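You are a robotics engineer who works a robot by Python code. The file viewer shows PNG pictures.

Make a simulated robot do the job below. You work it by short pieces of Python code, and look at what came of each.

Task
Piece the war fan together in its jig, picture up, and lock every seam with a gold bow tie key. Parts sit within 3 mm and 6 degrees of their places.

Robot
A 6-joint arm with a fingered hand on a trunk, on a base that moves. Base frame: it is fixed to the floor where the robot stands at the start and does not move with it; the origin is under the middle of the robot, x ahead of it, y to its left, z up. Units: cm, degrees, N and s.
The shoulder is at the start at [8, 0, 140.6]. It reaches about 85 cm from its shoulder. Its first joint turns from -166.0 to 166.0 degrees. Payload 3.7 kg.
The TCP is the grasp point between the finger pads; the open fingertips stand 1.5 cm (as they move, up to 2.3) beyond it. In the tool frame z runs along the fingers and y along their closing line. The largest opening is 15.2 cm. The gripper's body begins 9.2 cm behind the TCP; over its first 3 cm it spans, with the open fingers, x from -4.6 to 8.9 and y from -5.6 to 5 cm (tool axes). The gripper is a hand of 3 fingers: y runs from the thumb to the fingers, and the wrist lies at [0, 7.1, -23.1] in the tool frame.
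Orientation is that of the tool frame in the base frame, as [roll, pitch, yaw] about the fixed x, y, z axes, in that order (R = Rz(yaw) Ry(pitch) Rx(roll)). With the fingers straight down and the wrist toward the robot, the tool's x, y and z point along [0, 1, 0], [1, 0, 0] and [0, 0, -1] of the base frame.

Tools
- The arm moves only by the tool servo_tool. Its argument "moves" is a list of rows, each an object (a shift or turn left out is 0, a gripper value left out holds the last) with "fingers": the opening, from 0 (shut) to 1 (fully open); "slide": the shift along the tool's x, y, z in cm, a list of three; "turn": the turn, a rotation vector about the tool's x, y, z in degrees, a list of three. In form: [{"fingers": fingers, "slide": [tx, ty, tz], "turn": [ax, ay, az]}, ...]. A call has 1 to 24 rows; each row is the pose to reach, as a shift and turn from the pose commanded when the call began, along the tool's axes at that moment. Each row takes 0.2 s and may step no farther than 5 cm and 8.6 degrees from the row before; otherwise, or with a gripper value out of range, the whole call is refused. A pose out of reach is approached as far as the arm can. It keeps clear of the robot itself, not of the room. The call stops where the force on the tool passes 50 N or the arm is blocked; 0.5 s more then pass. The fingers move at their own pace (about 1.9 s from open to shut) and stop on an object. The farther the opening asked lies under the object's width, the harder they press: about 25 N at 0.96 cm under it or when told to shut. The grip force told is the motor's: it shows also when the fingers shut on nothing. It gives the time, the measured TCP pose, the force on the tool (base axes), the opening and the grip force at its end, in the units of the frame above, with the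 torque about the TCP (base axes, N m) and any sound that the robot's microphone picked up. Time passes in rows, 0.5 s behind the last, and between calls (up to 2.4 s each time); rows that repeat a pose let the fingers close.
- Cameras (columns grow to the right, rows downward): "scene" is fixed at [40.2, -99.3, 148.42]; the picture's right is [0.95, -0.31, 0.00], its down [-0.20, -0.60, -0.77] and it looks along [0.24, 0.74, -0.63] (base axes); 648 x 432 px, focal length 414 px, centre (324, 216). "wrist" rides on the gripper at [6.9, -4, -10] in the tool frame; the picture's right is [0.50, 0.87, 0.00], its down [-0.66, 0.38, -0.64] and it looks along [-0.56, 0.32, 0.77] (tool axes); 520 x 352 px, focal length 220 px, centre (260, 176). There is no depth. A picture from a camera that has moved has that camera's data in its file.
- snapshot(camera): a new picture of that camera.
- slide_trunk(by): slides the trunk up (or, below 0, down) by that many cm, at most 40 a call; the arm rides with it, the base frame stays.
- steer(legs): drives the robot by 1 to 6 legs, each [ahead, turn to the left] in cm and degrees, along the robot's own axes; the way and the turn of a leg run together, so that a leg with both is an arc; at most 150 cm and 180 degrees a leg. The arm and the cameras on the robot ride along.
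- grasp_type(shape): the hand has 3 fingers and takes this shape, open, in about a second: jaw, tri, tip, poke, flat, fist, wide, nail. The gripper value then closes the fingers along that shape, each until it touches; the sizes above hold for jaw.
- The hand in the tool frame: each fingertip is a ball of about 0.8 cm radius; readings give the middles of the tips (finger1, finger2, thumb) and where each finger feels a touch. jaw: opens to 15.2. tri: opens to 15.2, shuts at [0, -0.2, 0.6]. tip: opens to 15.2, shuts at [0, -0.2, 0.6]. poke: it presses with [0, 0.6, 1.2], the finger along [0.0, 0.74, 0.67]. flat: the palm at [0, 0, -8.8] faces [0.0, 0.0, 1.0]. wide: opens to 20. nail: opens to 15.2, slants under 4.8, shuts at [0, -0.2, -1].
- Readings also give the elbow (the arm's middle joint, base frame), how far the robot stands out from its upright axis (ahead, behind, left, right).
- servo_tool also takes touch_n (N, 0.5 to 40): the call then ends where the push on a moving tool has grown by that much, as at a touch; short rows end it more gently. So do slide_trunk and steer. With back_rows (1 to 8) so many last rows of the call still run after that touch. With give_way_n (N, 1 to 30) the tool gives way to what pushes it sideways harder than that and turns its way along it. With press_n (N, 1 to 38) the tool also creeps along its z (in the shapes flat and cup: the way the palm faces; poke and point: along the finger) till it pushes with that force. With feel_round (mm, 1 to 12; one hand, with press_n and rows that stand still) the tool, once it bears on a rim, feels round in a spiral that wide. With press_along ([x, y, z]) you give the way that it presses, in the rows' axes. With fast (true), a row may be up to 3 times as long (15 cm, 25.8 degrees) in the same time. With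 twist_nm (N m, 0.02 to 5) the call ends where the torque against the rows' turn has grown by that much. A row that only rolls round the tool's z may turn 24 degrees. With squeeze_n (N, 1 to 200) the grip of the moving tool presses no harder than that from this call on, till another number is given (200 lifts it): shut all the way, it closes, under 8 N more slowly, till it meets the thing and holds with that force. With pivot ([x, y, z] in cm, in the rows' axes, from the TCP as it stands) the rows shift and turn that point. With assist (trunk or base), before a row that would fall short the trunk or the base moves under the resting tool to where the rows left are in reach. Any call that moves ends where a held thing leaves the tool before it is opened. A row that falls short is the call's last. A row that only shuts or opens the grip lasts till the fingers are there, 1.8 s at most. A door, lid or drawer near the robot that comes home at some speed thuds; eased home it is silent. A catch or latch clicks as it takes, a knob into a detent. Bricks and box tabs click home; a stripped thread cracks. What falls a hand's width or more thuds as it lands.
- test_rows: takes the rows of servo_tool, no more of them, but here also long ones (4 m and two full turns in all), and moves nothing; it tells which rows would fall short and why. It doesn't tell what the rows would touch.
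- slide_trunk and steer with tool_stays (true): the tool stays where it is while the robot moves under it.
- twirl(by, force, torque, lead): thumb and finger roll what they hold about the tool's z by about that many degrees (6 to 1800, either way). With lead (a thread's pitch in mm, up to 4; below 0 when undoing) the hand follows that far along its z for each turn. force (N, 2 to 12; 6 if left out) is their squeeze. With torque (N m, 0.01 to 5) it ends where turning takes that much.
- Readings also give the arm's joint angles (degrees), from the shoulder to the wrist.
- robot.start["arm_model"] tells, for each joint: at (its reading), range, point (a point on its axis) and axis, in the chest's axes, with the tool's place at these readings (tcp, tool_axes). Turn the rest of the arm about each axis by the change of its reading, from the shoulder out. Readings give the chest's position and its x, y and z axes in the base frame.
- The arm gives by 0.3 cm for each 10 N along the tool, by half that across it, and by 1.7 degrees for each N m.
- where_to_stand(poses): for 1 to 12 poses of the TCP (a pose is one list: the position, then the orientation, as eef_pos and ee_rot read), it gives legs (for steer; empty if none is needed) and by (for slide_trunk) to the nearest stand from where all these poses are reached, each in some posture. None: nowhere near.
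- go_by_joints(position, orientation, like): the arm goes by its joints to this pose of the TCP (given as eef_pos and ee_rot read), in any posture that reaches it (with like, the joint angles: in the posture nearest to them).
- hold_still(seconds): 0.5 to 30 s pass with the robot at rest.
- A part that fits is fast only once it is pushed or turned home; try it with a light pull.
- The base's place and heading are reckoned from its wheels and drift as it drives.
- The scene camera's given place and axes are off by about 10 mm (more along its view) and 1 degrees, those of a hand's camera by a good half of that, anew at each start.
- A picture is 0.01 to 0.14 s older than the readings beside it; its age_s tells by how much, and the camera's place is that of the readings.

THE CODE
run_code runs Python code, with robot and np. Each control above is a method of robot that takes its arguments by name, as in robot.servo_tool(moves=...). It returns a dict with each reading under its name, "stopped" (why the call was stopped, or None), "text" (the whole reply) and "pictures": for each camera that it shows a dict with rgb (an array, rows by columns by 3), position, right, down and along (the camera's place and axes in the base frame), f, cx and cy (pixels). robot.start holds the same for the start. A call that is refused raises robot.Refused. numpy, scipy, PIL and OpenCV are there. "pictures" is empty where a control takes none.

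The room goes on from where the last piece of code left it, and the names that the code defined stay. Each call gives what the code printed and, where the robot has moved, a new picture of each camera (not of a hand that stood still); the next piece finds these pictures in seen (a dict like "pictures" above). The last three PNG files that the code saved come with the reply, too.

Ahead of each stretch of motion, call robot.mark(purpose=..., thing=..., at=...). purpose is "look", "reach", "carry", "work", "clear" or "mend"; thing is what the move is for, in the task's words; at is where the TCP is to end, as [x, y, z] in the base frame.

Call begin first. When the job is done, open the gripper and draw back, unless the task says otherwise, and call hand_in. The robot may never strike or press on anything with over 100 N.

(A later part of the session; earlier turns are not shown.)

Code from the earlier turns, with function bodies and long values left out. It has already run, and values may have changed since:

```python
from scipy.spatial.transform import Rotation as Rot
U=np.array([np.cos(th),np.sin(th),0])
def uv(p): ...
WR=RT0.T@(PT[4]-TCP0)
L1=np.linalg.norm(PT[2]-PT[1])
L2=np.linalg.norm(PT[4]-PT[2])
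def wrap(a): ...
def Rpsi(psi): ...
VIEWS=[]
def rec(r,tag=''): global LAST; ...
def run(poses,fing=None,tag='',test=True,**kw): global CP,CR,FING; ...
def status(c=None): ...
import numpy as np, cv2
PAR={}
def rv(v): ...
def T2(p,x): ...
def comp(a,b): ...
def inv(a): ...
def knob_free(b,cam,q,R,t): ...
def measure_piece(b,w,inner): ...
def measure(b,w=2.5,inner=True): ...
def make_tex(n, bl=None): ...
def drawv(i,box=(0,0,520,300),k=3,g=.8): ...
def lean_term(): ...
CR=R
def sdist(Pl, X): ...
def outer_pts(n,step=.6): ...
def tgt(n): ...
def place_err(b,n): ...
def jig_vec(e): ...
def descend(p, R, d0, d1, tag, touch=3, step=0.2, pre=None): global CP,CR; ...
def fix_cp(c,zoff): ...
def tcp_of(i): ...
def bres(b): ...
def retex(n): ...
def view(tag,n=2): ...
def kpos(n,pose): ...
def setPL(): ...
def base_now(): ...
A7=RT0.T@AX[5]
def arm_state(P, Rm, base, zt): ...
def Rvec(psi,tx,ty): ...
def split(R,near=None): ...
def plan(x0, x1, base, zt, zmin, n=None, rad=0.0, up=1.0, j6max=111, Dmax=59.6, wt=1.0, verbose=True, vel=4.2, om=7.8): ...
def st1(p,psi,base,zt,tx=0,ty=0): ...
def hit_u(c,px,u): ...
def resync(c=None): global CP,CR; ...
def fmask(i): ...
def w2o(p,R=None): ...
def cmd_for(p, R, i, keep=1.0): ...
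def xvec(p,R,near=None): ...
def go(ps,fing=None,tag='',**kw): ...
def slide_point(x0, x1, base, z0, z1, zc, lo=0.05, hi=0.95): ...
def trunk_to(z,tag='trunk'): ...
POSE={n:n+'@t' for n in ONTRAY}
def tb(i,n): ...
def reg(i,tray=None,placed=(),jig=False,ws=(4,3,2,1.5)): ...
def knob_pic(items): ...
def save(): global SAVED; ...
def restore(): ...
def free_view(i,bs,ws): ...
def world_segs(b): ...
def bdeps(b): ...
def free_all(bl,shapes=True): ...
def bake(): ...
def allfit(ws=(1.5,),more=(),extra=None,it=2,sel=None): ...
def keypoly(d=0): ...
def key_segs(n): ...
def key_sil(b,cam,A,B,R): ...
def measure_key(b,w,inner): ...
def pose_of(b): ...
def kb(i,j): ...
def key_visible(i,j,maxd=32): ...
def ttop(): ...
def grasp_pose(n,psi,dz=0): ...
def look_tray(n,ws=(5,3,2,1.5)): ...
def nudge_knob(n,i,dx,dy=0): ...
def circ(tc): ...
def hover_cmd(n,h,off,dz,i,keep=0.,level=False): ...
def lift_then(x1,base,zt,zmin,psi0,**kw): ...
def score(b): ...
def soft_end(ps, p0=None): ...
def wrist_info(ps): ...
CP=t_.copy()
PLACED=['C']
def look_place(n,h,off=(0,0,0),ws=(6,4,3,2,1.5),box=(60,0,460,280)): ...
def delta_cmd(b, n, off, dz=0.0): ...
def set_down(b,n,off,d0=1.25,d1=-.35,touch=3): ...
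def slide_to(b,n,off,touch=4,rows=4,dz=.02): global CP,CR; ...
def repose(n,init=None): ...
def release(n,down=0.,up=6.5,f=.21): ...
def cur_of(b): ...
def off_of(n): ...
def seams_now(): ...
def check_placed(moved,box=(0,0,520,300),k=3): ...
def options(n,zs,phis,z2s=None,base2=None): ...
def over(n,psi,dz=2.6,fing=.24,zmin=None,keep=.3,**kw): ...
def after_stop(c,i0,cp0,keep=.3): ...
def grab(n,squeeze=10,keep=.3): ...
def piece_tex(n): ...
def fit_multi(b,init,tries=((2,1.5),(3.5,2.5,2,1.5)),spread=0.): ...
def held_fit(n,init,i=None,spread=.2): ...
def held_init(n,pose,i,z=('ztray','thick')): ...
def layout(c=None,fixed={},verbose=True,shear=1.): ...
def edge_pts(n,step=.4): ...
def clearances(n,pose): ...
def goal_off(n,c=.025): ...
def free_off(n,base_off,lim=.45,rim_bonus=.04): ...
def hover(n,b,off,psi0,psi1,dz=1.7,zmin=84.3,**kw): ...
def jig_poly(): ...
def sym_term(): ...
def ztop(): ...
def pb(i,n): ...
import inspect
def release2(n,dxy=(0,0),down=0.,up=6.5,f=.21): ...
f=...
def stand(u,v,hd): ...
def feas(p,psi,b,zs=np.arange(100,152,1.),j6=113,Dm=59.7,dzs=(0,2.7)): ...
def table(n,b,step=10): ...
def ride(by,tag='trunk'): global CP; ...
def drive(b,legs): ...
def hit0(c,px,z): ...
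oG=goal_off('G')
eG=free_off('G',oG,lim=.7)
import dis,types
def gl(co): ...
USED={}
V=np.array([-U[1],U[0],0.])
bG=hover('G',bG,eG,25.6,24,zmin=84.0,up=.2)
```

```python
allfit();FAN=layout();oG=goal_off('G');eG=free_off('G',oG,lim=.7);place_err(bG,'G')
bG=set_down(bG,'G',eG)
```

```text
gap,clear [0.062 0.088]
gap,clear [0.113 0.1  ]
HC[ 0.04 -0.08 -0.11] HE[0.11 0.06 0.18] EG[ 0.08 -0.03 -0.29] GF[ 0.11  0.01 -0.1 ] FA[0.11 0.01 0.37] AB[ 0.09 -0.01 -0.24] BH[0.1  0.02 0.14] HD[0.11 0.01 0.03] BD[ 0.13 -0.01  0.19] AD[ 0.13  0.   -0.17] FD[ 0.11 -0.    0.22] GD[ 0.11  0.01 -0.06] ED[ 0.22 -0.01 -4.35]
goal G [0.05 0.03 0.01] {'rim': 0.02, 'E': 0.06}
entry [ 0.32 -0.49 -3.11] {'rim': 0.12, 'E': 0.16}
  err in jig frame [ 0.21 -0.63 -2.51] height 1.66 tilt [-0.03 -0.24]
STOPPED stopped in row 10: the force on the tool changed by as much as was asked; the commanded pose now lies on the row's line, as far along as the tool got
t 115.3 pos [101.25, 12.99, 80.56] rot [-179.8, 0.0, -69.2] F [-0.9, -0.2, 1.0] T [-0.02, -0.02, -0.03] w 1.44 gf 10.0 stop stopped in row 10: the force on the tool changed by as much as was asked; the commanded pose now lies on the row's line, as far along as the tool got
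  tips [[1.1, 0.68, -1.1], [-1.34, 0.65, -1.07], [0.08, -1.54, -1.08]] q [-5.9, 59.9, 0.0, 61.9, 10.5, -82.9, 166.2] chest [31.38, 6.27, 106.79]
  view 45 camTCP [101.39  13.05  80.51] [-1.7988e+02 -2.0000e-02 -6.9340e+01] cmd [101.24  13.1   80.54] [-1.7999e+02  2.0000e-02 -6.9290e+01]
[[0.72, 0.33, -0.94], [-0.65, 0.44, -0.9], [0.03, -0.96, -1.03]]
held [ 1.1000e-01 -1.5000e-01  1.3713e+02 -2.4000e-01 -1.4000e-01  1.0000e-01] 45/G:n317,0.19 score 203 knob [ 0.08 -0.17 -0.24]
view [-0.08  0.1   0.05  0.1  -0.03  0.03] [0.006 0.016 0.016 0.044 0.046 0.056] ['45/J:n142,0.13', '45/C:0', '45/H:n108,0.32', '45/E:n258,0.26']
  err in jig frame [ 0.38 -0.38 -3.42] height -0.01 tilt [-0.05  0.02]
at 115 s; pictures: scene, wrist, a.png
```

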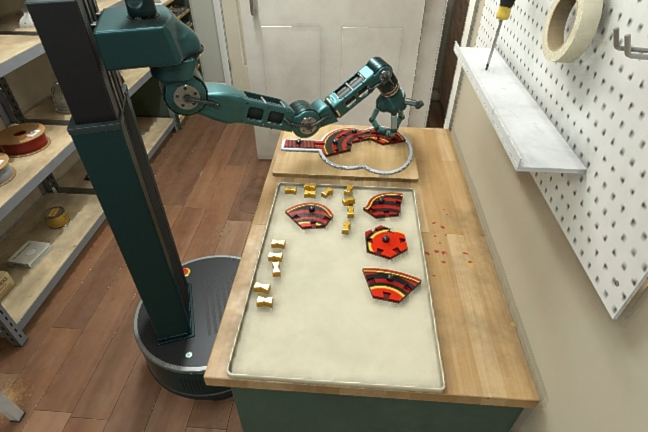

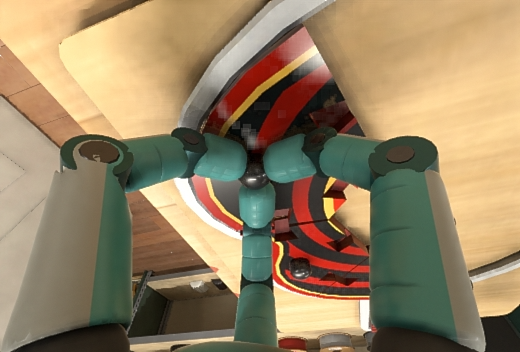

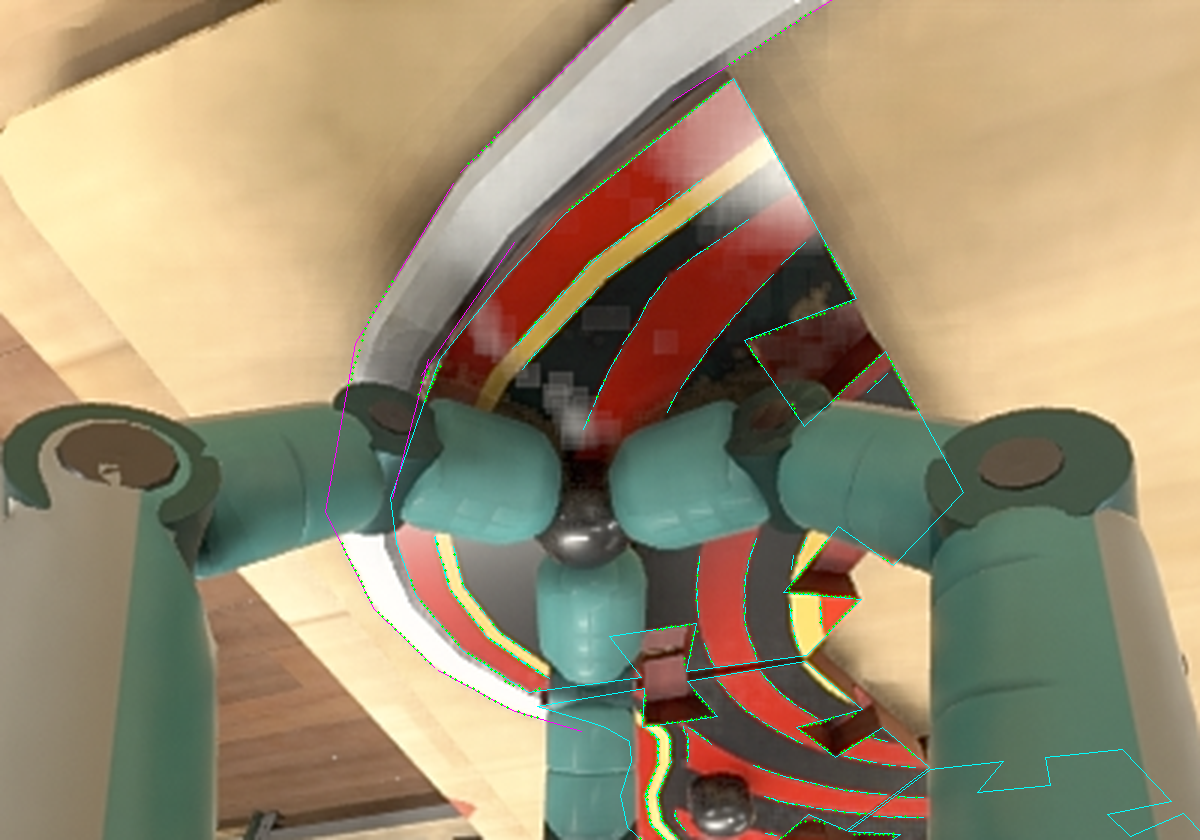

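```python
bG=slide_to(bG,'G',oG+[0,-.01,0],dz=0.)
print(clearances('G',comp(inv(PAR['J@j']),cur_of(bG))))
```

```text
t 116.6 pos [101.18, 13.43, 80.51] rot [-179.8, -0.1, -65.9] F [0.3, -0.7, 2.3] T [0.02, 0.02, 0.01] w 1.38 gf 9.2 stop None
  tips [[1.1, 0.68, -1.1], [-1.19, 0.7, -1.11], [0.05, -1.51, -0.97]] q [-5.9, 59.9, 0.0, 61.9, 12.4, -83.4, 163.5] chest [31.38, 6.27, 106.79]
  view 46 camTCP [101.13  13.5   80.51] [-1.7981e+02 -4.0000e-02 -6.5910e+01] cmd [101.09  13.59  80.54] [-1.7999e+02  2.0000e-02 -6.5860e+01]
held [ 1.1000e-01 -1.6000e-01  1.3716e+02 -2.5000e-01 -1.7000e-01  1.4000e-01] 46/G:n338,0.20 score 201 knob [ 0.08 -0.18 -0.25]
view [ 0.03  0.06  0.04  0.01  0.01 -0.07] [0.007 0.016 0.016 0.042 0.049 0.063] ['46/J:n136,0.12', '46/C:n5,0.82', '46/H:n123,0.35', '46/E:n235,0.28']
  err in jig frame [ 0.1  -0.05 -0.06] height -0.0 tilt [-0.08  0.14]
{'rim': np.float64(-0.004218655324270961), 'E': np.float64(0.10953232770300661)}
at 117 s; pictures: scene, wrist, a.png
```

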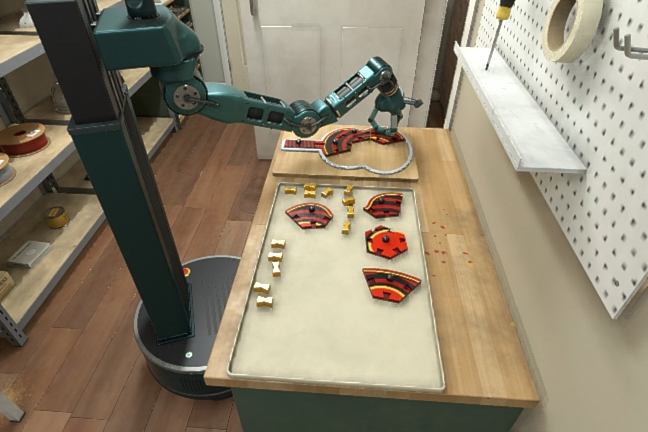

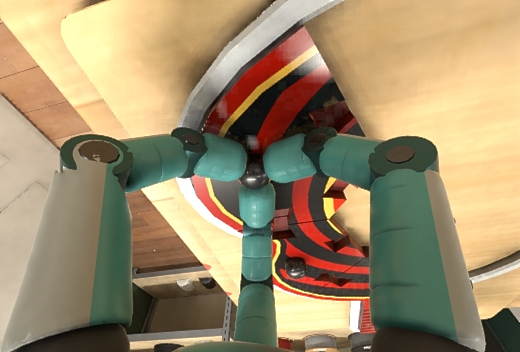

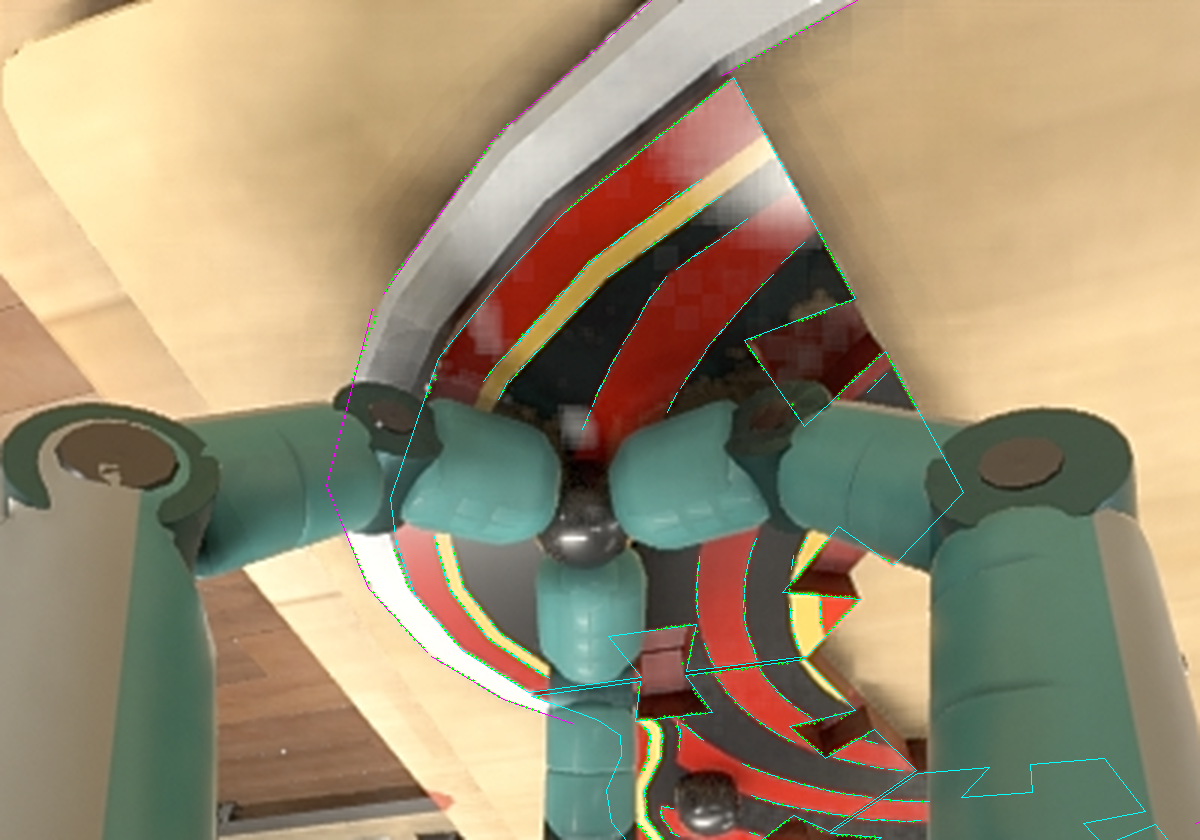

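```python
def dxy_for(b,n,off):
    e=comp(inv(PAR['J@j']),cur_of(b))-FAN[n];e[2]=wrap(e[2]);o=np.array([off[0],off[1],e[2]])
    return (delta_cmd(b,n,o)[0]-delta_cmd(b,n,e)[0])[:2]
d=dxy_for(bG,'G',[.03,.02]);print(d)
r=release2('G',d,down=-.02);c=view('clearG');status(c)
repose('G',cur_of(bG));PLACED.append('G');check_placed('G')
```

```text
[-0.03684715  0.08555291]
t 119.5 pos [101.0, 13.56, 87.05] rot [-179.8, 0.0, -65.9] F [0.5, 0.4, 0.7] T [-0.02, 0.01, 0.0] w 3.47 gf 0.0 stop None
  tips [[2.32, 1.3, -0.94], [-2.28, 1.33, -1.01], [0.01, -2.64, -0.98]] q [-6.1, 66.3, 0.0, 62.8, 12.2, -90.6, 165.2] chest [31.41, 6.28, 106.78]
  view 47 camTCP [100.91  13.66  87.03] [-1.7978e+02 -1.0000e-02 -6.5890e+01] cmd [101.05  13.67  87.06] [-1.7999e+02  2.0000e-02 -6.5860e+01]
view [ 0.04  0.08  0.04 -0.01  0.07 -0.08] ['47/J:n138,0.20', '47/C:n74,0.19', '47/H:n189,0.38', '47/E:n232,0.28', '47/G:n276,0.27'] [array([0.01, 0.02, 0.13])]
seams (gap,shear,angle): HC[ 0.04 -0.08 -0.11] HE[0.11 0.06 0.18] EG[ 0.03 -0.01 -0.24]
off place: C[-0.03 -0.04 -0.19] H[-0.04  0.    0.07] E[0.02 0.01 0.15] G[0.   0.02 0.06]
at 119 s; pictures: scene, wrist, a.png
```

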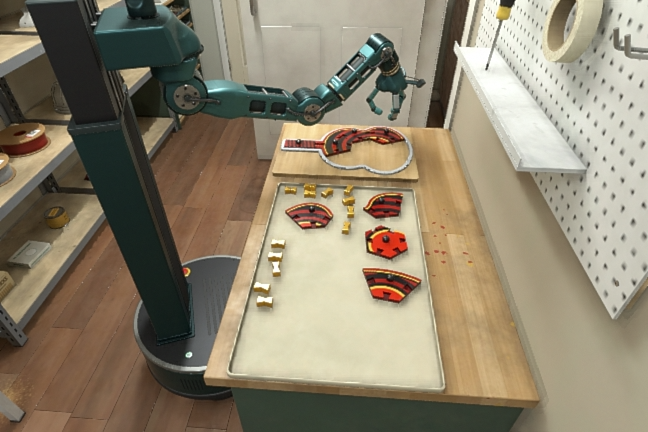

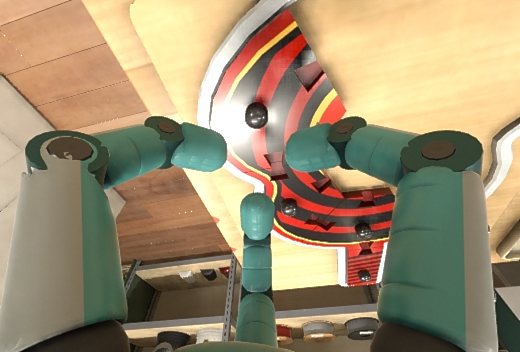

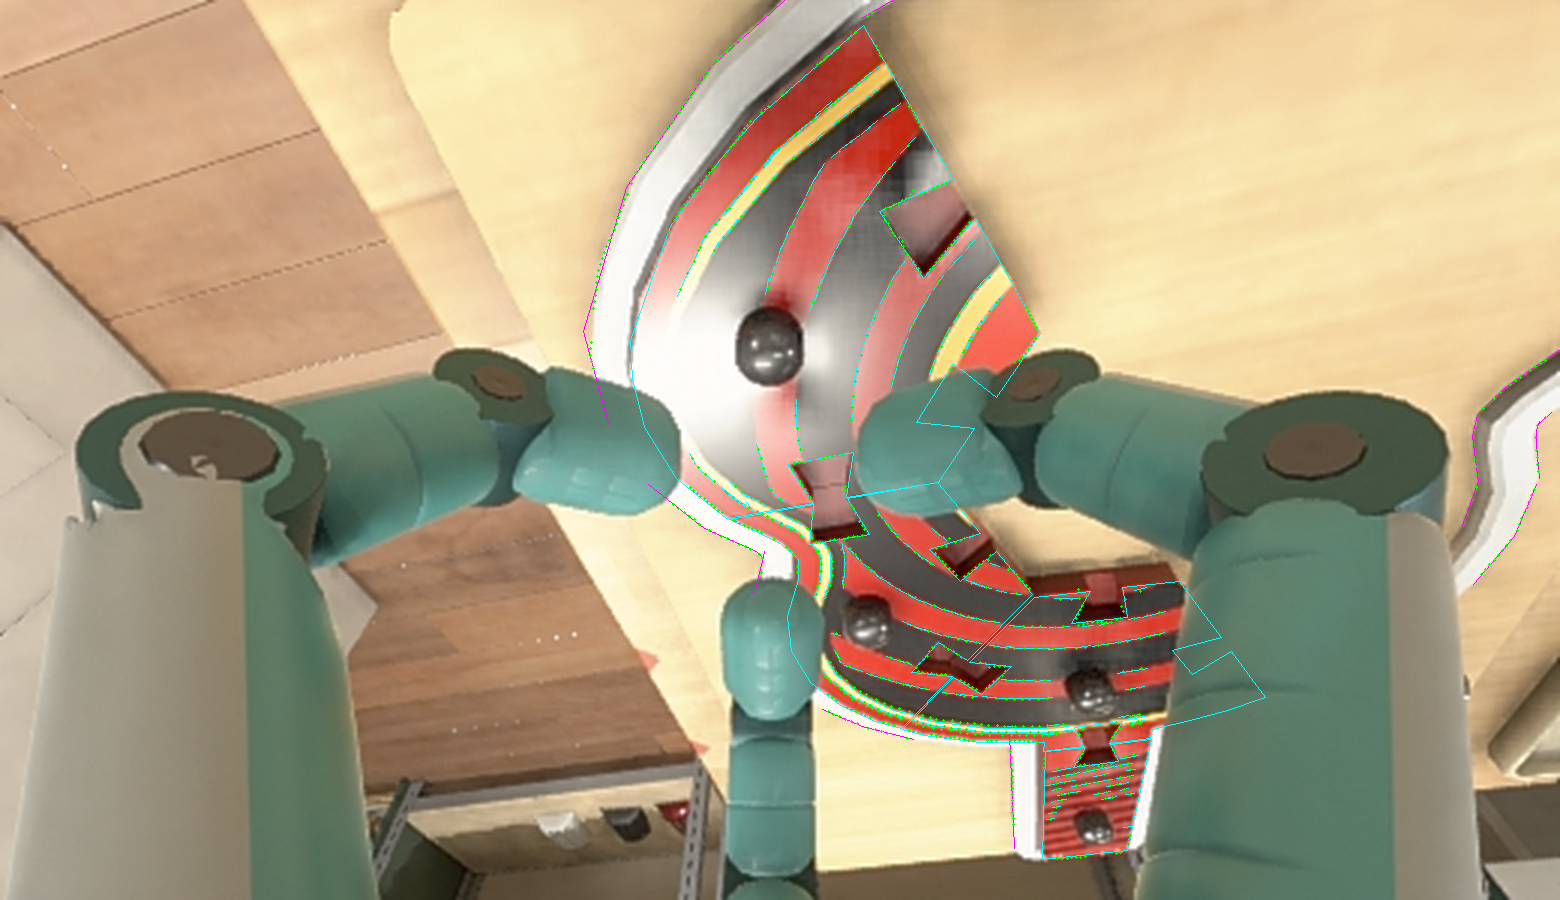

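```python
save();base,zt=base_now();bth=PAR['base2'][2]
def dirs(n):
    S_=T2(base_now()[0],[8,0]);k1=w2o([*kpos(n,POSE[n]),0])[:2];k2=w2o([*kpos(n,tgt(n)),0])[:2]
    return k1,k2,np.degrees(np.arctan2(*(k1-S_)[::-1])),np.degrees(np.arctan2(*(k2-S_)[::-1])),wrap(tgt(n)[2]-PAR[POSE[n]][2])
k1,k2,d1,d2,dl=dirs('F');print(d1,d2,dl)
psF=d1+61
x0=xvec(np.r_[k1,81.1],Rpsi(psF),psF);x1=xvec(np.r_[k2,82.3],Rpsi(psF+dl),psF+dl+360);print(x0,x1)
ps,X=plan(x0,x1,base,zt,84.5,rad=7,Dmax=59.8);wrist_info(ps)
print(np.array([np.r_[uv(p),x[3:],uv(p+R@WR)] for (p,R),x in zip(ps,X[-len(ps):])]).round(1))
```

```text
-56.01373918279127 -2.7146989141992908 -80.87456066832435
[ 74.52330841 -45.97469893  81.1          4.98626082   0.
   0.        ] [100.96354971   3.1937592   82.3        284.11170015   0.
   0.        ]
plan n38 step3.5/8.0 Dmax60.9 j6max130 j7 -118..108 elbow100 tilt7 z80.9-84.6
wrist farthest [ 94.8  21.6 105.2] tcp u max 92.1
[[ 8.660e+01 -1.250e+01  8.430e+01  1.230e+01 -0.000e+00 -0.000e+00
   8.080e+01 -1.660e+01  1.073e+02]
 [ 8.670e+01 -1.100e+01  8.460e+01  1.970e+01  0.000e+00 -0.000e+00
   8.150e+01 -1.580e+01  1.076e+02]
 [ 8.690e+01 -9.600e+00  8.450e+01  2.700e+01  0.000e+00  0.000e+00
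   8.230e+01 -1.490e+01  1.076e+02]
 [ 8.690e+01 -8.000e+00  8.450e+01  3.430e+01 -0.000e+00  1.000e-01
   8.300e+01 -1.390e+01  1.076e+02]
 [ 8.690e+01 -6.500e+00  8.450e+01  4.170e+01 -0.000e+00  1.000e-01
   8.380e+01 -1.280e+01  1.076e+02]
 [ 8.710e+01 -5.000e+00  8.450e+01  4.900e+01 -0.000e+00  2.000e-01
   8.480e+01 -1.160e+01  1.075e+02]
 [ 8.750e+01 -3.500e+00  8.440e+01  5.620e+01 -1.000e-01  2.000e-01
   8.600e+01 -1.040e+01  1.075e+02]
 [ 8.790e+01 -1.800e+00  8.420e+01  6.320e+01 -3.000e-01  5.000e-01
   8.720e+01 -8.700e+00  1.073e+02]
 [ 8.850e+01  2.000e-01  8.390e+01  6.990e+01 -8.000e-01  1.100e+00
   8.830e+01 -6.600e+00  1.070e+02]
 [ 8.900e+01  2.000e+00  8.360e+01  7.680e+01 -1.300e+00  1.500e+00
   8.950e+01 -4.600e+00  1.068e+02]
 [ 8.940e+01  3.800e+00  8.330e+01  8.380e+01 -1.800e+00  1.800e+00
   9.040e+01 -2.400e+00  1.065e+02]
 [ 8.950e+01  5.700e+00  8.290e+01  9.080e+01 -2.600e+00  2.200e+00
   9.110e+01 -2.000e-01  1.062e+02]
 [ 8.970e+01  7.400e+00  8.250e+01  9.790e+01 -3.300e+00  2.300e+00
   9.180e+01  2.000e+00  1.059e+02]
 [ 9.000e+01  8.900e+00  8.220e+01  1.052e+02 -4.000e+00  2.300e+00
   9.250e+01  4.000e+00  1.057e+02]
 [ 9.000e+01  1.030e+01  8.190e+01  1.126e+02 -4.800e+00  2.200e+00
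   9.300e+01  6.100e+00  1.054e+02]
 [ 9.010e+01  1.160e+01  8.160e+01  1.202e+02 -5.400e+00  2.000e+00
   9.340e+01  8.000e+00  1.052e+02]
 [ 9.010e+01  1.270e+01  8.130e+01  1.280e+02 -6.100e+00  1.700e+00
   9.380e+01  9.800e+00  1.050e+02]
 [ 9.010e+01  1.360e+01  8.110e+01  1.359e+02 -6.500e+00  1.300e+00
   9.400e+01  1.150e+01  1.048e+02]
 [ 9.020e+01  1.440e+01  8.100e+01  1.439e+02 -6.800e+00  7.000e-01
   9.430e+01  1.310e+01  1.047e+02]
 [ 9.020e+01  1.520e+01  8.090e+01  1.519e+02 -6.900e+00  2.000e-01
   9.450e+01  1.470e+01  1.047e+02]
 [ 9.030e+01  1.600e+01  8.100e+01  1.599e+02 -6.800e+00 -4.000e-01
   9.460e+01  1.630e+01  1.047e+02]
 [ 9.040e+01  1.680e+01  8.110e+01  1.679e+02 -6.500e+00 -9.000e-01
   9.470e+01  1.800e+01  1.048e+02]
 [ 9.050e+01  1.770e+01  8.130e+01  1.758e+02 -6.000e+00 -1.400e+00
   9.470e+01  1.970e+01  1.050e+02]
 [ 9.070e+01  1.880e+01  8.160e+01  1.836e+02 -5.400e+00 -1.800e+00
   9.480e+01  2.160e+01  1.052e+02]
 [ 9.090e+01  2.000e+01  8.190e+01  1.912e+02 -4.700e+00 -2.000e+00
   9.470e+01  2.350e+01  1.054e+02]
 [ 9.110e+01  2.140e+01  8.220e+01  1.986e+02 -3.900e+00 -2.100e+00
   9.470e+01  2.560e+01  1.057e+02]
 [ 9.120e+01  2.290e+01  8.250e+01  2.059e+02 -3.200e+00 -2.100e+00
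   9.440e+01  2.780e+01  1.059e+02]
 [ 9.130e+01  2.460e+01  8.290e+01  2.131e+02 -2.500e+00 -2.000e+00
   9.410e+01  3.010e+01  1.062e+02]
 [ 9.160e+01  2.650e+01  8.320e+01  2.200e+02 -1.700e+00 -1.700e+00
   9.390e+01  3.240e+01  1.065e+02]
 [ 9.160e+01  2.830e+01  8.360e+01  2.270e+02 -1.200e+00 -1.400e+00
   9.330e+01  3.470e+01  1.068e+02]
 [ 9.140e+01  3.030e+01  8.390e+01  2.339e+02 -7.000e-01 -1.100e+00
   9.260e+01  3.700e+01  1.070e+02]
 [ 9.130e+01  3.230e+01  8.420e+01  2.406e+02 -3.000e-01 -5.000e-01
   9.190e+01  3.920e+01  1.073e+02]
 [ 9.120e+01  3.410e+01  8.440e+01  2.476e+02 -1.000e-01 -2.000e-01
   9.110e+01  4.110e+01  1.075e+02]
 [ 9.110e+01  3.560e+01  8.450e+01  2.548e+02 -0.000e+00 -2.000e-01
   9.020e+01  4.250e+01  1.075e+02]
 [ 9.120e+01  3.710e+01  8.450e+01  2.621e+02 -0.000e+00 -2.000e-01
   8.940e+01  4.390e+01  1.076e+02]
 [ 9.150e+01  3.860e+01  8.450e+01  2.695e+02 -0.000e+00 -1.000e-01
   8.890e+01  4.510e+01  1.076e+02]
 [ 9.180e+01  4.010e+01  8.440e+01  2.768e+02  0.000e+00 -0.000e+00
   8.830e+01  4.630e+01  1.075e+02]
 [ 9.210e+01  4.160e+01  8.230e+01  2.841e+02  0.000e+00  0.000e+00
   8.780e+01  4.730e+01  1.054e+02]]
at 119 s; pictures: none, as the robot has not moved
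```

```python
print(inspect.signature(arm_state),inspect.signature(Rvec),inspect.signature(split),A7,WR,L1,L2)
np.set_printoptions(suppress=True,linewidth=200)
for wt in (.3,.1):
    ps,X=plan(x0,x1,base,zt,84.5,rad=7,Dmax=59.8,wt=wt,j6max=112);wrist_info(ps)
print(np.array([np.r_[uv(p),x[3:],uv(p+R@WR)] for (p,R),x in zip(ps,X[-len(ps):])]).round(1))
print(arm_state(CP,CR,base,zt),LAST['joints'] if 'joints' in LAST else [k for k in LAST])
```

```text
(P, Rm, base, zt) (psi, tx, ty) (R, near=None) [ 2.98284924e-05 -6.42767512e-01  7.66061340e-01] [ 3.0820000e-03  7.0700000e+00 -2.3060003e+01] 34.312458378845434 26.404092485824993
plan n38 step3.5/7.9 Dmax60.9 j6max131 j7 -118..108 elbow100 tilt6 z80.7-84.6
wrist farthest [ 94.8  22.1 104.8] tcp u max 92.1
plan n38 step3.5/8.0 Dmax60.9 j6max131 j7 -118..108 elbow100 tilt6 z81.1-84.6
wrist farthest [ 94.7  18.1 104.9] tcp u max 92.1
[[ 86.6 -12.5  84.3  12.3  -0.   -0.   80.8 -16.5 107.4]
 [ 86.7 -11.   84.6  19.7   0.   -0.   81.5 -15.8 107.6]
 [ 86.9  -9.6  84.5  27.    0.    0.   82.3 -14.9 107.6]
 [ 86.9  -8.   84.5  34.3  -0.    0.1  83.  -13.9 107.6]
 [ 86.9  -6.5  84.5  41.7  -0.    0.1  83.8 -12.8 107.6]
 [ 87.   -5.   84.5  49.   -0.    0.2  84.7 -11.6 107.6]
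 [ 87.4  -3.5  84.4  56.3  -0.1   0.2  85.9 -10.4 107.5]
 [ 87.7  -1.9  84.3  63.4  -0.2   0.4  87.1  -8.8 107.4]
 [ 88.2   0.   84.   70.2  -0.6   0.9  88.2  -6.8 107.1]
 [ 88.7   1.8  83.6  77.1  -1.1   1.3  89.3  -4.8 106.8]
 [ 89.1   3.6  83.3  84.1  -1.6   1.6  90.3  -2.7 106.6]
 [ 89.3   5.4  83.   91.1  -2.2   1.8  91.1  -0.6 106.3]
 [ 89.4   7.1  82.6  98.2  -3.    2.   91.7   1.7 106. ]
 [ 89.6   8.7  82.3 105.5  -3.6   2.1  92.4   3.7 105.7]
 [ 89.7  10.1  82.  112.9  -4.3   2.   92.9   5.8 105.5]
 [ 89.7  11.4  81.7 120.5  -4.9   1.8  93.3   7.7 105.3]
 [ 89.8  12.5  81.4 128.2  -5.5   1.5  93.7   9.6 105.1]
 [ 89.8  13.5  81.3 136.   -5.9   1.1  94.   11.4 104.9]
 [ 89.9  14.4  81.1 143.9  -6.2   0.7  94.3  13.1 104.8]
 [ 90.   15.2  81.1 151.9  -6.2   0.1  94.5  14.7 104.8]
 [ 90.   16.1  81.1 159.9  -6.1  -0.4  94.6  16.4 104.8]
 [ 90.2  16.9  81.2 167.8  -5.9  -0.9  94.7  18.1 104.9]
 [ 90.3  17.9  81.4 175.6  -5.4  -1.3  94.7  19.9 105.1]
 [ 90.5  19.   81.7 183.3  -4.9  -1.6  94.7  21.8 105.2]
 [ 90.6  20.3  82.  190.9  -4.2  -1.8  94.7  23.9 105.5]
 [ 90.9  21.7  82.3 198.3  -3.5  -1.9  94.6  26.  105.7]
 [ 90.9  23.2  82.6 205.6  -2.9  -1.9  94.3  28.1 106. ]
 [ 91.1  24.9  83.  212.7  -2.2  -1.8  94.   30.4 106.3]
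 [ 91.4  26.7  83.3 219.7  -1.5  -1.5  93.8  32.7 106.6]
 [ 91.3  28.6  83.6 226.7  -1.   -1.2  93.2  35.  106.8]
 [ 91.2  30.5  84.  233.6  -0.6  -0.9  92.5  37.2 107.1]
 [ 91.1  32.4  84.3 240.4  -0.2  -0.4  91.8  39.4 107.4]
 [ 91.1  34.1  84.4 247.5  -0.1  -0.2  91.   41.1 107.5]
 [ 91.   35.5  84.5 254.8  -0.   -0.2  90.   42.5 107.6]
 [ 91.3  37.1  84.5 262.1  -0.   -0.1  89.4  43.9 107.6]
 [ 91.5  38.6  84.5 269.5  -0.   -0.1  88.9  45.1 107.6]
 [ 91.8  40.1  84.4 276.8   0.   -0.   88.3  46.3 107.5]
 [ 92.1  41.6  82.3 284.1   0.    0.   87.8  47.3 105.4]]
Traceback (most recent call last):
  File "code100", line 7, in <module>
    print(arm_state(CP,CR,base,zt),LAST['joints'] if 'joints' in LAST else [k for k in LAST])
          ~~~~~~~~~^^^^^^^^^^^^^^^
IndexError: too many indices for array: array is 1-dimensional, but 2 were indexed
at 119 s; pictures: none, as the robot has not moved
```

```python
o=arm_state(CP[None],CR[None],base,zt);print(o,[k for k in LAST])
print(Rvec(np.array([10.,20]),np.array([5.,0]),np.array([0,7.])).shape if True else 0)
print(Rvec(np.array([10.]),np.array([5.]),np.array([0.]))[0]@Rpsi(10).T)
for ph in (180,):
  for dist in (56,60,62,64):
    for tl in (20,25,30,35):
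        az=np.radians(0);p=np.r_[T2(base,[8,0])+dist*np.array([np.cos(az),np.sin(az)]),84.5+7*np.sin(np.radians(tl))]
        R=rv([0,-tl,0])@Rpsi(180);print(dist,tl,np.round(np.ravel(arm_state(p[None],R[None],base,zt)),1),uv(p),uv(p+R@WR))
```

```text
(array([55.49232047]), array([90.17253995]), array([-165.02544666]), array([96.53676151])) ['stopped', 'text', 'time', 'eef_pos', 'ee_rot', 'wrist_force', 'torque', 'gripper_width', 'grip_force', 'shape', 'fingertips', 'joint angles', 'elbow', "joints allow a turn about the tool's z of", 'trunk travel left (down, up)', 'robot x, y, heading', 'stands out', 'chest position', 'chest axes', 'pictures']
(2, 3, 3)
[[ 0.99630944 -0.00065074 -0.08583165]
 [-0.00065074  0.99988526 -0.01513444]
 [ 0.08583165  0.01513444  0.9961947 ]]
56 20 [ 54.9 151.   -0.   96.4] [85.8 42.2 86.9] [ 84.7  41.7 111. ]
56 25 [ 52.9 151.6  -0.   94.7] [85.8 42.2 87.5] [ 82.7  40.9 111.3]
56 30 [ 50.8 151.4  -0.   93.2] [85.8 42.2 88. ] [ 80.8  40.1 111.5]
56 35 [ 48.8 150.6  -0.   91.8] [85.8 42.2 88.5] [ 78.9  39.3 111.5]
60 20 [ 58.9 137.7  -0.  101.9] [89.5 43.7 86.9] [ 88.4  43.2 111. ]
60 25 [ 56.8 140.8  -0.   98.9] [89.5 43.7 87.5] [ 86.4  42.4 111.3]
60 30 [ 54.8 141.9  -0.   96.6] [89.5 43.7 88. ] [ 84.5  41.6 111.5]
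60 35 [ 52.8 141.9  -0.   94.7] [89.5 43.7 88.5] [ 82.6  40.8 111.5]
62 20 [ 60.9 123.2  -0.  108.4] [91.3 44.5 86.9] [ 90.2  44.  111. ]
62 25 [ 58.8 133.4  -0.  102. ] [91.3 44.5 87.5] [ 88.3  43.2 111.3]
62 30 [ 56.8 136.1  -0.   98.9] [91.3 44.5 88. ] [ 86.4  42.4 111.5]
62 35 [ 54.8 136.9  -0.   96.6] [91.3 44.5 88.5] [ 84.5  41.6 111.5]
64 20 [ 62.9 123.1  -0.  108.3] [93.2 45.2 86.9] [ 92.   44.7 111. ]
64 25 [ 60.8 118.6  -0.  108.6] [93.2 45.2 87.5] [ 90.1  43.9 111.3]
64 30 [ 58.8 128.8  -0.  102. ] [93.2 45.2 88. ] [ 88.2  43.2 111.5]
64 35 [ 56.8 131.2  -0.   98.8] [93.2 45.2 88.5] [ 86.3  42.4 111.5]
at 119 s; pictures: none, as the robot has not moved
```

```python
def XR(X):
    X=np.atleast_2d(X);Rt=Rot.from_rotvec(np.c_[X[:,4],X[:,5],np.zeros(len(X))],degrees=True).as_matrix()
    return Rt@Rvec(X[:,3],0*X[:,3],0*X[:,3])
def plan2(x0,x1,n,zmin,rad=7,j6max=111,Dmax=59.5,init=None,ramp=(2,2),vel=4.5,om=8.2,verbose=True,wt=.02,base=None,zt=None):
    from scipy.optimize import least_squares
    from scipy.sparse import lil_matrix
    if base is None: base,zt=base_now()
    s=np.arange(n+1)/n;X0=x0+(x1-x0)*s[:,None];k=np.arange(n+1)
    zl=np.minimum(zmin,np.minimum(x0[2]+(zmin-x0[2])*k/ramp[0],x1[2]+(zmin-x1[2])*(n-k)/ramp[1]));X0[1:-1,2]=np.maximum(X0[1:-1,2],zl[1:-1])
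    if init is not None: X0=init(X0,s)
    W=np.array([1,1,1,.45,.45,.45])
    def full(v): return np.r_[[x0],v.reshape(-1,6),[x1]]
    def res(v):
        X=full(v);R=XR(X);D,j6,j7,el=arm_state(X[:,:3],R,base,zt);tl=np.hypot(X[:,4],X[:,5]);Wp=X[:,:3]+R@WR;wu=Wp@U;wv=Wp@V
        E=np.r_[[x0],X,[x1]];acc=(E[2:]-2*E[1:-1]+E[:-2])*W;acc[[0,-1]]*=.4;dv=np.diff(X,axis=0);st=np.linalg.norm(dv[:,:3],axis=1)
        an=np.degrees(np.arccos(np.clip((np.einsum('nij,nij->n',R[1:],R[:-1])-1)/2,-1,1)));p=lambda a:np.maximum(a,0)
        pen=np.c_[p(D-Dmax)*8,p(np.abs(j6)-j6max)*3,p(np.abs(j7)-169)*3,p(zl+rad*np.sin(np.radians(tl))-X[:,2])*8,p(89-el)*3,np.minimum(p(wu-92),np.minimum(p(38-wv),p(Wp[:,2]-104)))*4,X[:,4]*wt,X[:,5]*wt]
        return np.r_[np.c_[acc,pen].ravel(),np.c_[dv*W*.25,p(st-vel)*8,p(an-om)*8].ravel()]
    m=len(res(X0[1:-1].ravel()));Sp=lil_matrix((m,(n-1)*6),dtype=int)
    for a in range(n+1): Sp[a*14:(a+1)*14,max(a-2,0)*6:min(a+1,n-1)*6]=1
    for a in range(n): Sp[(n+1)*14+a*8:(n+1)*14+(a+1)*8,max(a-1,0)*6:min(a+1,n-1)*6]=1
    from scipy.optimize._numdiff import approx_derivative,group_columns
    Sp=Sp.tocsr();G=group_columns(Sp)
    so=least_squares(res,X0[1:-1].ravel(),jac=lambda v:approx_derivative(res,v,method='2-point',abs_step=1e-4,sparsity=(Sp,G)).toarray(),max_nfev=400)
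    X=full(so.x);R=XR(X);D,j6,j7,el=arm_state(X[:,:3],R,base,zt);an=np.degrees(np.arccos(np.clip((np.einsum('nij,nij->n',R[1:],R[:-1])-1)/2,-1,1)))
    if verbose: print('plan2 n%d cost %.1f step %.1f/%.1f Dmax %.1f j6 %.0f j7 %.0f..%.0f el %.0f tilt %.0f z %.1f-%.1f'%(n,so.cost,np.linalg.norm(np.diff(X[:,:3],axis=0),axis=1).max(),an.max(),D.max(),np.abs(j6).max(),j7.min(),j7.max(),el.min(),np.hypot(X[:,4],X[:,5]).max(),X[:,2].min(),X[:,2].max()))
    return [(X[a,:3],R[a]) for a in range(1,n+1)],X
def tilt_init(tl,dist,mid=.5,wd=.28):
    def f(X,s):
        S_=T2(base_now()[0],[8,0]);X=X.copy();w=np.exp(-((s-mid)/wd)**2);w=np.clip(w-np.interp(s,[0,1],[w[0],w[-1]]),0,1);w/=w.max();d=X[:,:2]-S_;r=np.linalg.norm(d,axis=1);e=d/r[:,None]
        X[:,:2]=S_+e*(r+(dist-r)*w)[:,None];X[:,4]+=e[:,1]*tl*w;X[:,5]+=-e[:,0]*tl*w;X[:,2]+=7*np.sin(np.radians(tl*w));return X
    return f
def show_plan(X):
    R=XR(X);print(np.c_[[uv(x) for x in X[:,:3]],X[:,3],np.hypot(X[:,4],X[:,5]),[uv(w) for w in X[:,:3]+R@WR],np.array(arm_state(X[:,:3],R,*base_now())).T].round(1))
ps,X=plan2(x0,x1,40,84.3,Dmax=59.7,j6max=112,init=tilt_init(38,68));show_plan(X)
```

```text
plan2 n40 cost 28.9 step 2.5/8.2 Dmax 60.0 j6 112 j7 -118..108 el 100 tilt 42 z 81.1-89.0
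[[  86.4  -14.    81.1    5.     0.    80.2  -17.2  104.2   59.8   88.7 -118.1  100. ]
 [  86.9  -13.1   82.9   10.     1.1   80.6  -16.7  105.9   59.7   92.1 -115.4  100.8]
 [  87.5  -12.1   84.6   15.8    2.4   81.   -16.1  107.5   59.7   95.1 -111.9  101.7]
 [  88.1  -11.1   85.8   22.     4.2   81.5  -15.4  108.6   59.7   97.9 -107.6  102.4]
 [  88.8  -10.1   86.7   28.6    6.3   82.1  -14.7  109.4   59.7  100.3 -102.7  102.8]
 [  89.6   -9.1   87.4   35.5    8.7   82.7  -13.8  110.    59.7  102.6  -97.2  103.1]
 [  90.5   -8.1   87.8   42.7   11.3   83.3  -12.8  110.3   59.7  104.7  -91.1  103.3]
 [  91.4   -7.1   88.1   50.1   14.2   84.   -11.8  110.5   59.7  106.6  -84.7  103.4]
 [  92.4   -6.1   88.2   57.6   17.2   84.7  -10.6  110.7   59.7  108.3  -77.8  103.5]
 [  93.4   -5.1   88.3   65.1   20.4   85.4   -9.4  110.7   59.7  109.7  -70.6  103.5]
 [  94.5   -4.2   88.4   72.7   23.6   86.2   -8.1  110.7   59.7  110.7  -63.2  103.5]
 [  95.6   -3.4   88.4   80.3   26.8   86.9   -6.8  110.6   59.7  111.5  -55.7  103.5]
 [  96.6   -2.6   88.4   88.    30.    87.6   -5.5  110.6   59.7  111.9  -48.1  103.5]
 [  97.7   -1.8   88.4   95.7   33.    88.2   -4.1  110.5   59.7  112.   -40.5  103.4]
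 [  98.6   -1.    88.5  103.6   35.7   88.8   -2.8  110.5   59.7  112.   -33.   103.4]
 [  99.4   -0.3   88.6  111.6   38.    89.4   -1.4  110.5   59.7  112.   -25.5  103.5]
 [ 100.1    0.4   88.8  119.9   39.7   89.9   -0.1  110.6   59.7  112.   -18.1  103.5]
 [ 100.6    1.    88.9  128.2   41.    90.4    1.2  110.7   59.7  112.   -10.7  103.6]
 [ 100.9    1.7   88.9  136.7   41.6   90.8    2.5  110.8   59.7  112.    -3.3  103.6]
 [ 101.1    2.5   89.   145.2   41.7   91.2    3.8  110.9   59.7  112.     4.1  103.6]
 [ 101.3    3.2   88.9  153.8   41.3   91.5    5.1  110.9   59.7  111.9   11.6  103.6]
 [ 101.3    4.    88.9  162.3   40.6   91.8    6.4  110.9   59.6  111.8   19.   103.4]
 [ 101.3    5.    88.8  170.8   39.7   91.9    7.9  110.8   59.4  111.9   26.5  102.9]
 [ 101.2    6.1   88.7  179.2   38.6   92.     9.5  110.7   59.1  112.    34.   102.2]
 [ 101.     7.3   88.5  187.5   37.1   92.    11.3  110.5   58.8  112.    41.4  101.5]
 [ 100.7    8.9   88.3  195.5   35.1   92.    13.4  110.4   58.5  112.    48.7  100.8]
 [ 100.3   10.6   88.2  203.3   32.6   92.    15.6  110.3   58.3  112.    55.8  100.3]
 [  99.8   12.6   88.   210.6   29.7   92.    18.   110.2   58.1  112.    62.4  100. ]
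 [  99.2   14.7   87.9  217.6   26.6   92.    20.5  110.2   58.   111.9   68.7   99.9]
 [  98.6   16.9   87.8  224.4   23.3   92.    23.1  110.2   58.   111.6   74.6   99.9]
 [  97.9   19.2   87.7  230.9   20.2   91.9   25.7  110.1   58.1  111.2   80.1  100. ]
 [  97.3   21.6   87.5  237.2   17.1   91.7   28.2  110.1   58.2  110.7   85.1  100.1]
 [  96.6   24.    87.4  243.3   14.2   91.4   30.7  109.9   58.3  110.    89.7  100.3]
 [  96.    26.4   87.2  249.3   11.6   91.1   33.2  109.8   58.5  109.2   93.8  100.4]
 [  95.3   28.8   86.9  255.1    9.1   90.7   35.6  109.6   58.6  108.1   97.4  100.6]
 [  94.7   31.2   86.5  260.7    7.    90.3   37.9  109.3   58.8  106.9  100.6  100.8]
 [  94.1   33.5   86.   266.     5.    89.8   40.1  108.8   59.   105.4  103.2  100.9]
 [  93.5   35.8   85.4  271.1    3.3   89.3   42.1  108.3   59.3  103.6  105.4  101.1]
 [  92.9   37.9   84.5  275.9    2.    88.8   44.   107.5   59.5  101.5  107.   101.1]
 [  92.5   39.8   83.4  280.3    0.9   88.3   45.7  106.4   59.7   99.   108.   101.1]
 [  92.1   41.6   82.3  284.1    0.    87.8   47.3  105.4   60.    96.1  108.4  101.3]]
at 119 s; pictures: none, as the robot has not moved
```

```python
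sc=seen['scene']
for px in ((538,402),(447,130),(490,262)): print('bench back',uv(hit0(sc,px,77.9)))
for z in (110,113,116): print('shelf',z,[uv(hit0(sc,px,z)) for px in ((521,170),(585,165),(455,47))])
for n in 'FABD': print(n,np.linalg.norm(T2(PAR[POSE[n]],PAR['V_'+n].reshape(-1,2))-kpos(n,POSE[n]),axis=1).max().round(1))
g,Rg=grasp_pose('F',psF+bth,2.6);p,R=cmd_for(g,Rg,len(VIEWS)-1,.3)
ps,X=plan2(xvec(CP,CR,24),xvec(p,R,psF),17,84.8,Dmax=59.3,ramp=(1,2));show_plan(X)
print(run(soft_end(ps),.24,test='only'))
```

```text
bench back [109.5 -38.3  77.9]
bench back [109.1  62.1  77.9]
bench back [109.1  -4.4  77.9]
shelf 110 [array([104. , -14.6, 110. ]), array([115.4, -12.1, 110. ]), array([103.9,  51.6, 110. ])]
shelf 113 [array([101.7, -19.4, 113. ]), array([112.3, -17.1, 113. ]), array([101.6,  41.6, 113. ])]
shelf 116 [array([ 99.5, -24.2, 116. ]), array([109.2, -22.2, 116. ]), array([ 99.4,  31.6, 116. ])]
F 7.1
A 7.2
B 8.0
D 5.9
plan2 n17 cost 21.1 step 4.3/1.3 Dmax 59.9 j6 109 j7 -165..-118 el 89 tilt 0 z 82.2-87.1
[[  88.1   51.3   87.1   24.1    0.    83.3   46.2  110.1   55.5   90.2 -165.    96.5]
 [  88.1   48.3   86.8   23.3    0.    83.1   43.2  109.9   54.1   93.9 -164.5   94.9]
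 [  88.    44.9   86.6   22.3    0.    83.    40.   109.6   52.6   97.4 -163.7   93.5]
 [  87.9   41.3   86.3   21.2    0.    82.8   36.4  109.4   51.2  100.5 -162.7   92.2]
 [  87.8   37.4   86.    20.1    0.    82.6   32.6  109.1   50.   103.3 -161.6   91.2]
 [  87.7   33.4   85.7   18.9    0.    82.4   28.7  108.8   49.   105.5 -160.2   90.3]
 [  87.6   29.2   85.4   17.7    0.    82.2   24.7  108.5   48.3  107.2 -158.5   89.7]
 [  87.5   25.    85.1   16.5    0.    82.    20.6  108.1   48.   108.4 -156.6   89.2]
 [  87.4   20.8   84.8   15.2    0.    81.8   16.4  107.8   47.9  109.1 -154.3   89. ]
 [  87.3   16.5   84.5   14.     0.    81.6   12.3  107.5   48.3  109.3 -151.7   89.1]
 [  87.2   12.2   84.1   12.7    0.    81.4    8.1  107.2   49.   108.9 -148.7   89.3]
 [  87.1    8.    83.8   11.5    0.    81.2    4.   106.9   50.   108.  -145.4   89.8]
 [  87.     3.9   83.5   10.3    0.    81.1    0.   106.6   51.3  106.7 -141.7   90.6]
 [  86.9   -0.2   83.2    9.1    0.    80.9   -3.9  106.3   52.9  104.8 -137.8   91.7]
 [  86.8   -4.    82.9    7.9    0.    80.7   -7.6  106.    54.6  102.3 -133.6   93.2]
 [  86.7   -7.7   82.6    6.9    0.    80.6  -11.2  105.7   56.4   99.1 -129.2   95. ]
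 [  86.6  -11.1   82.4    5.9    0.    80.4  -14.4  105.4   58.2   95.  -124.3   97.4]
 [  86.6  -14.1   82.2    5.     0.    80.3  -17.3  105.2   59.9   88.9 -118.2  101. ]]
every row is in reach
fingertips at the last pose, as now bent (base frame): [[73.5, -48.7, 83.2], [73.1, -44.1, 83.2], [77.2, -46.1, 83.2]]
every row is in reach
fingertips at the last pose, as now bent (base frame): [[73.5, -48.7, 83.2], [73.1, -44.1, 83.2], [77.2, -46.1, 83.2]]
at 119 s; pictures: scene, wrist
```

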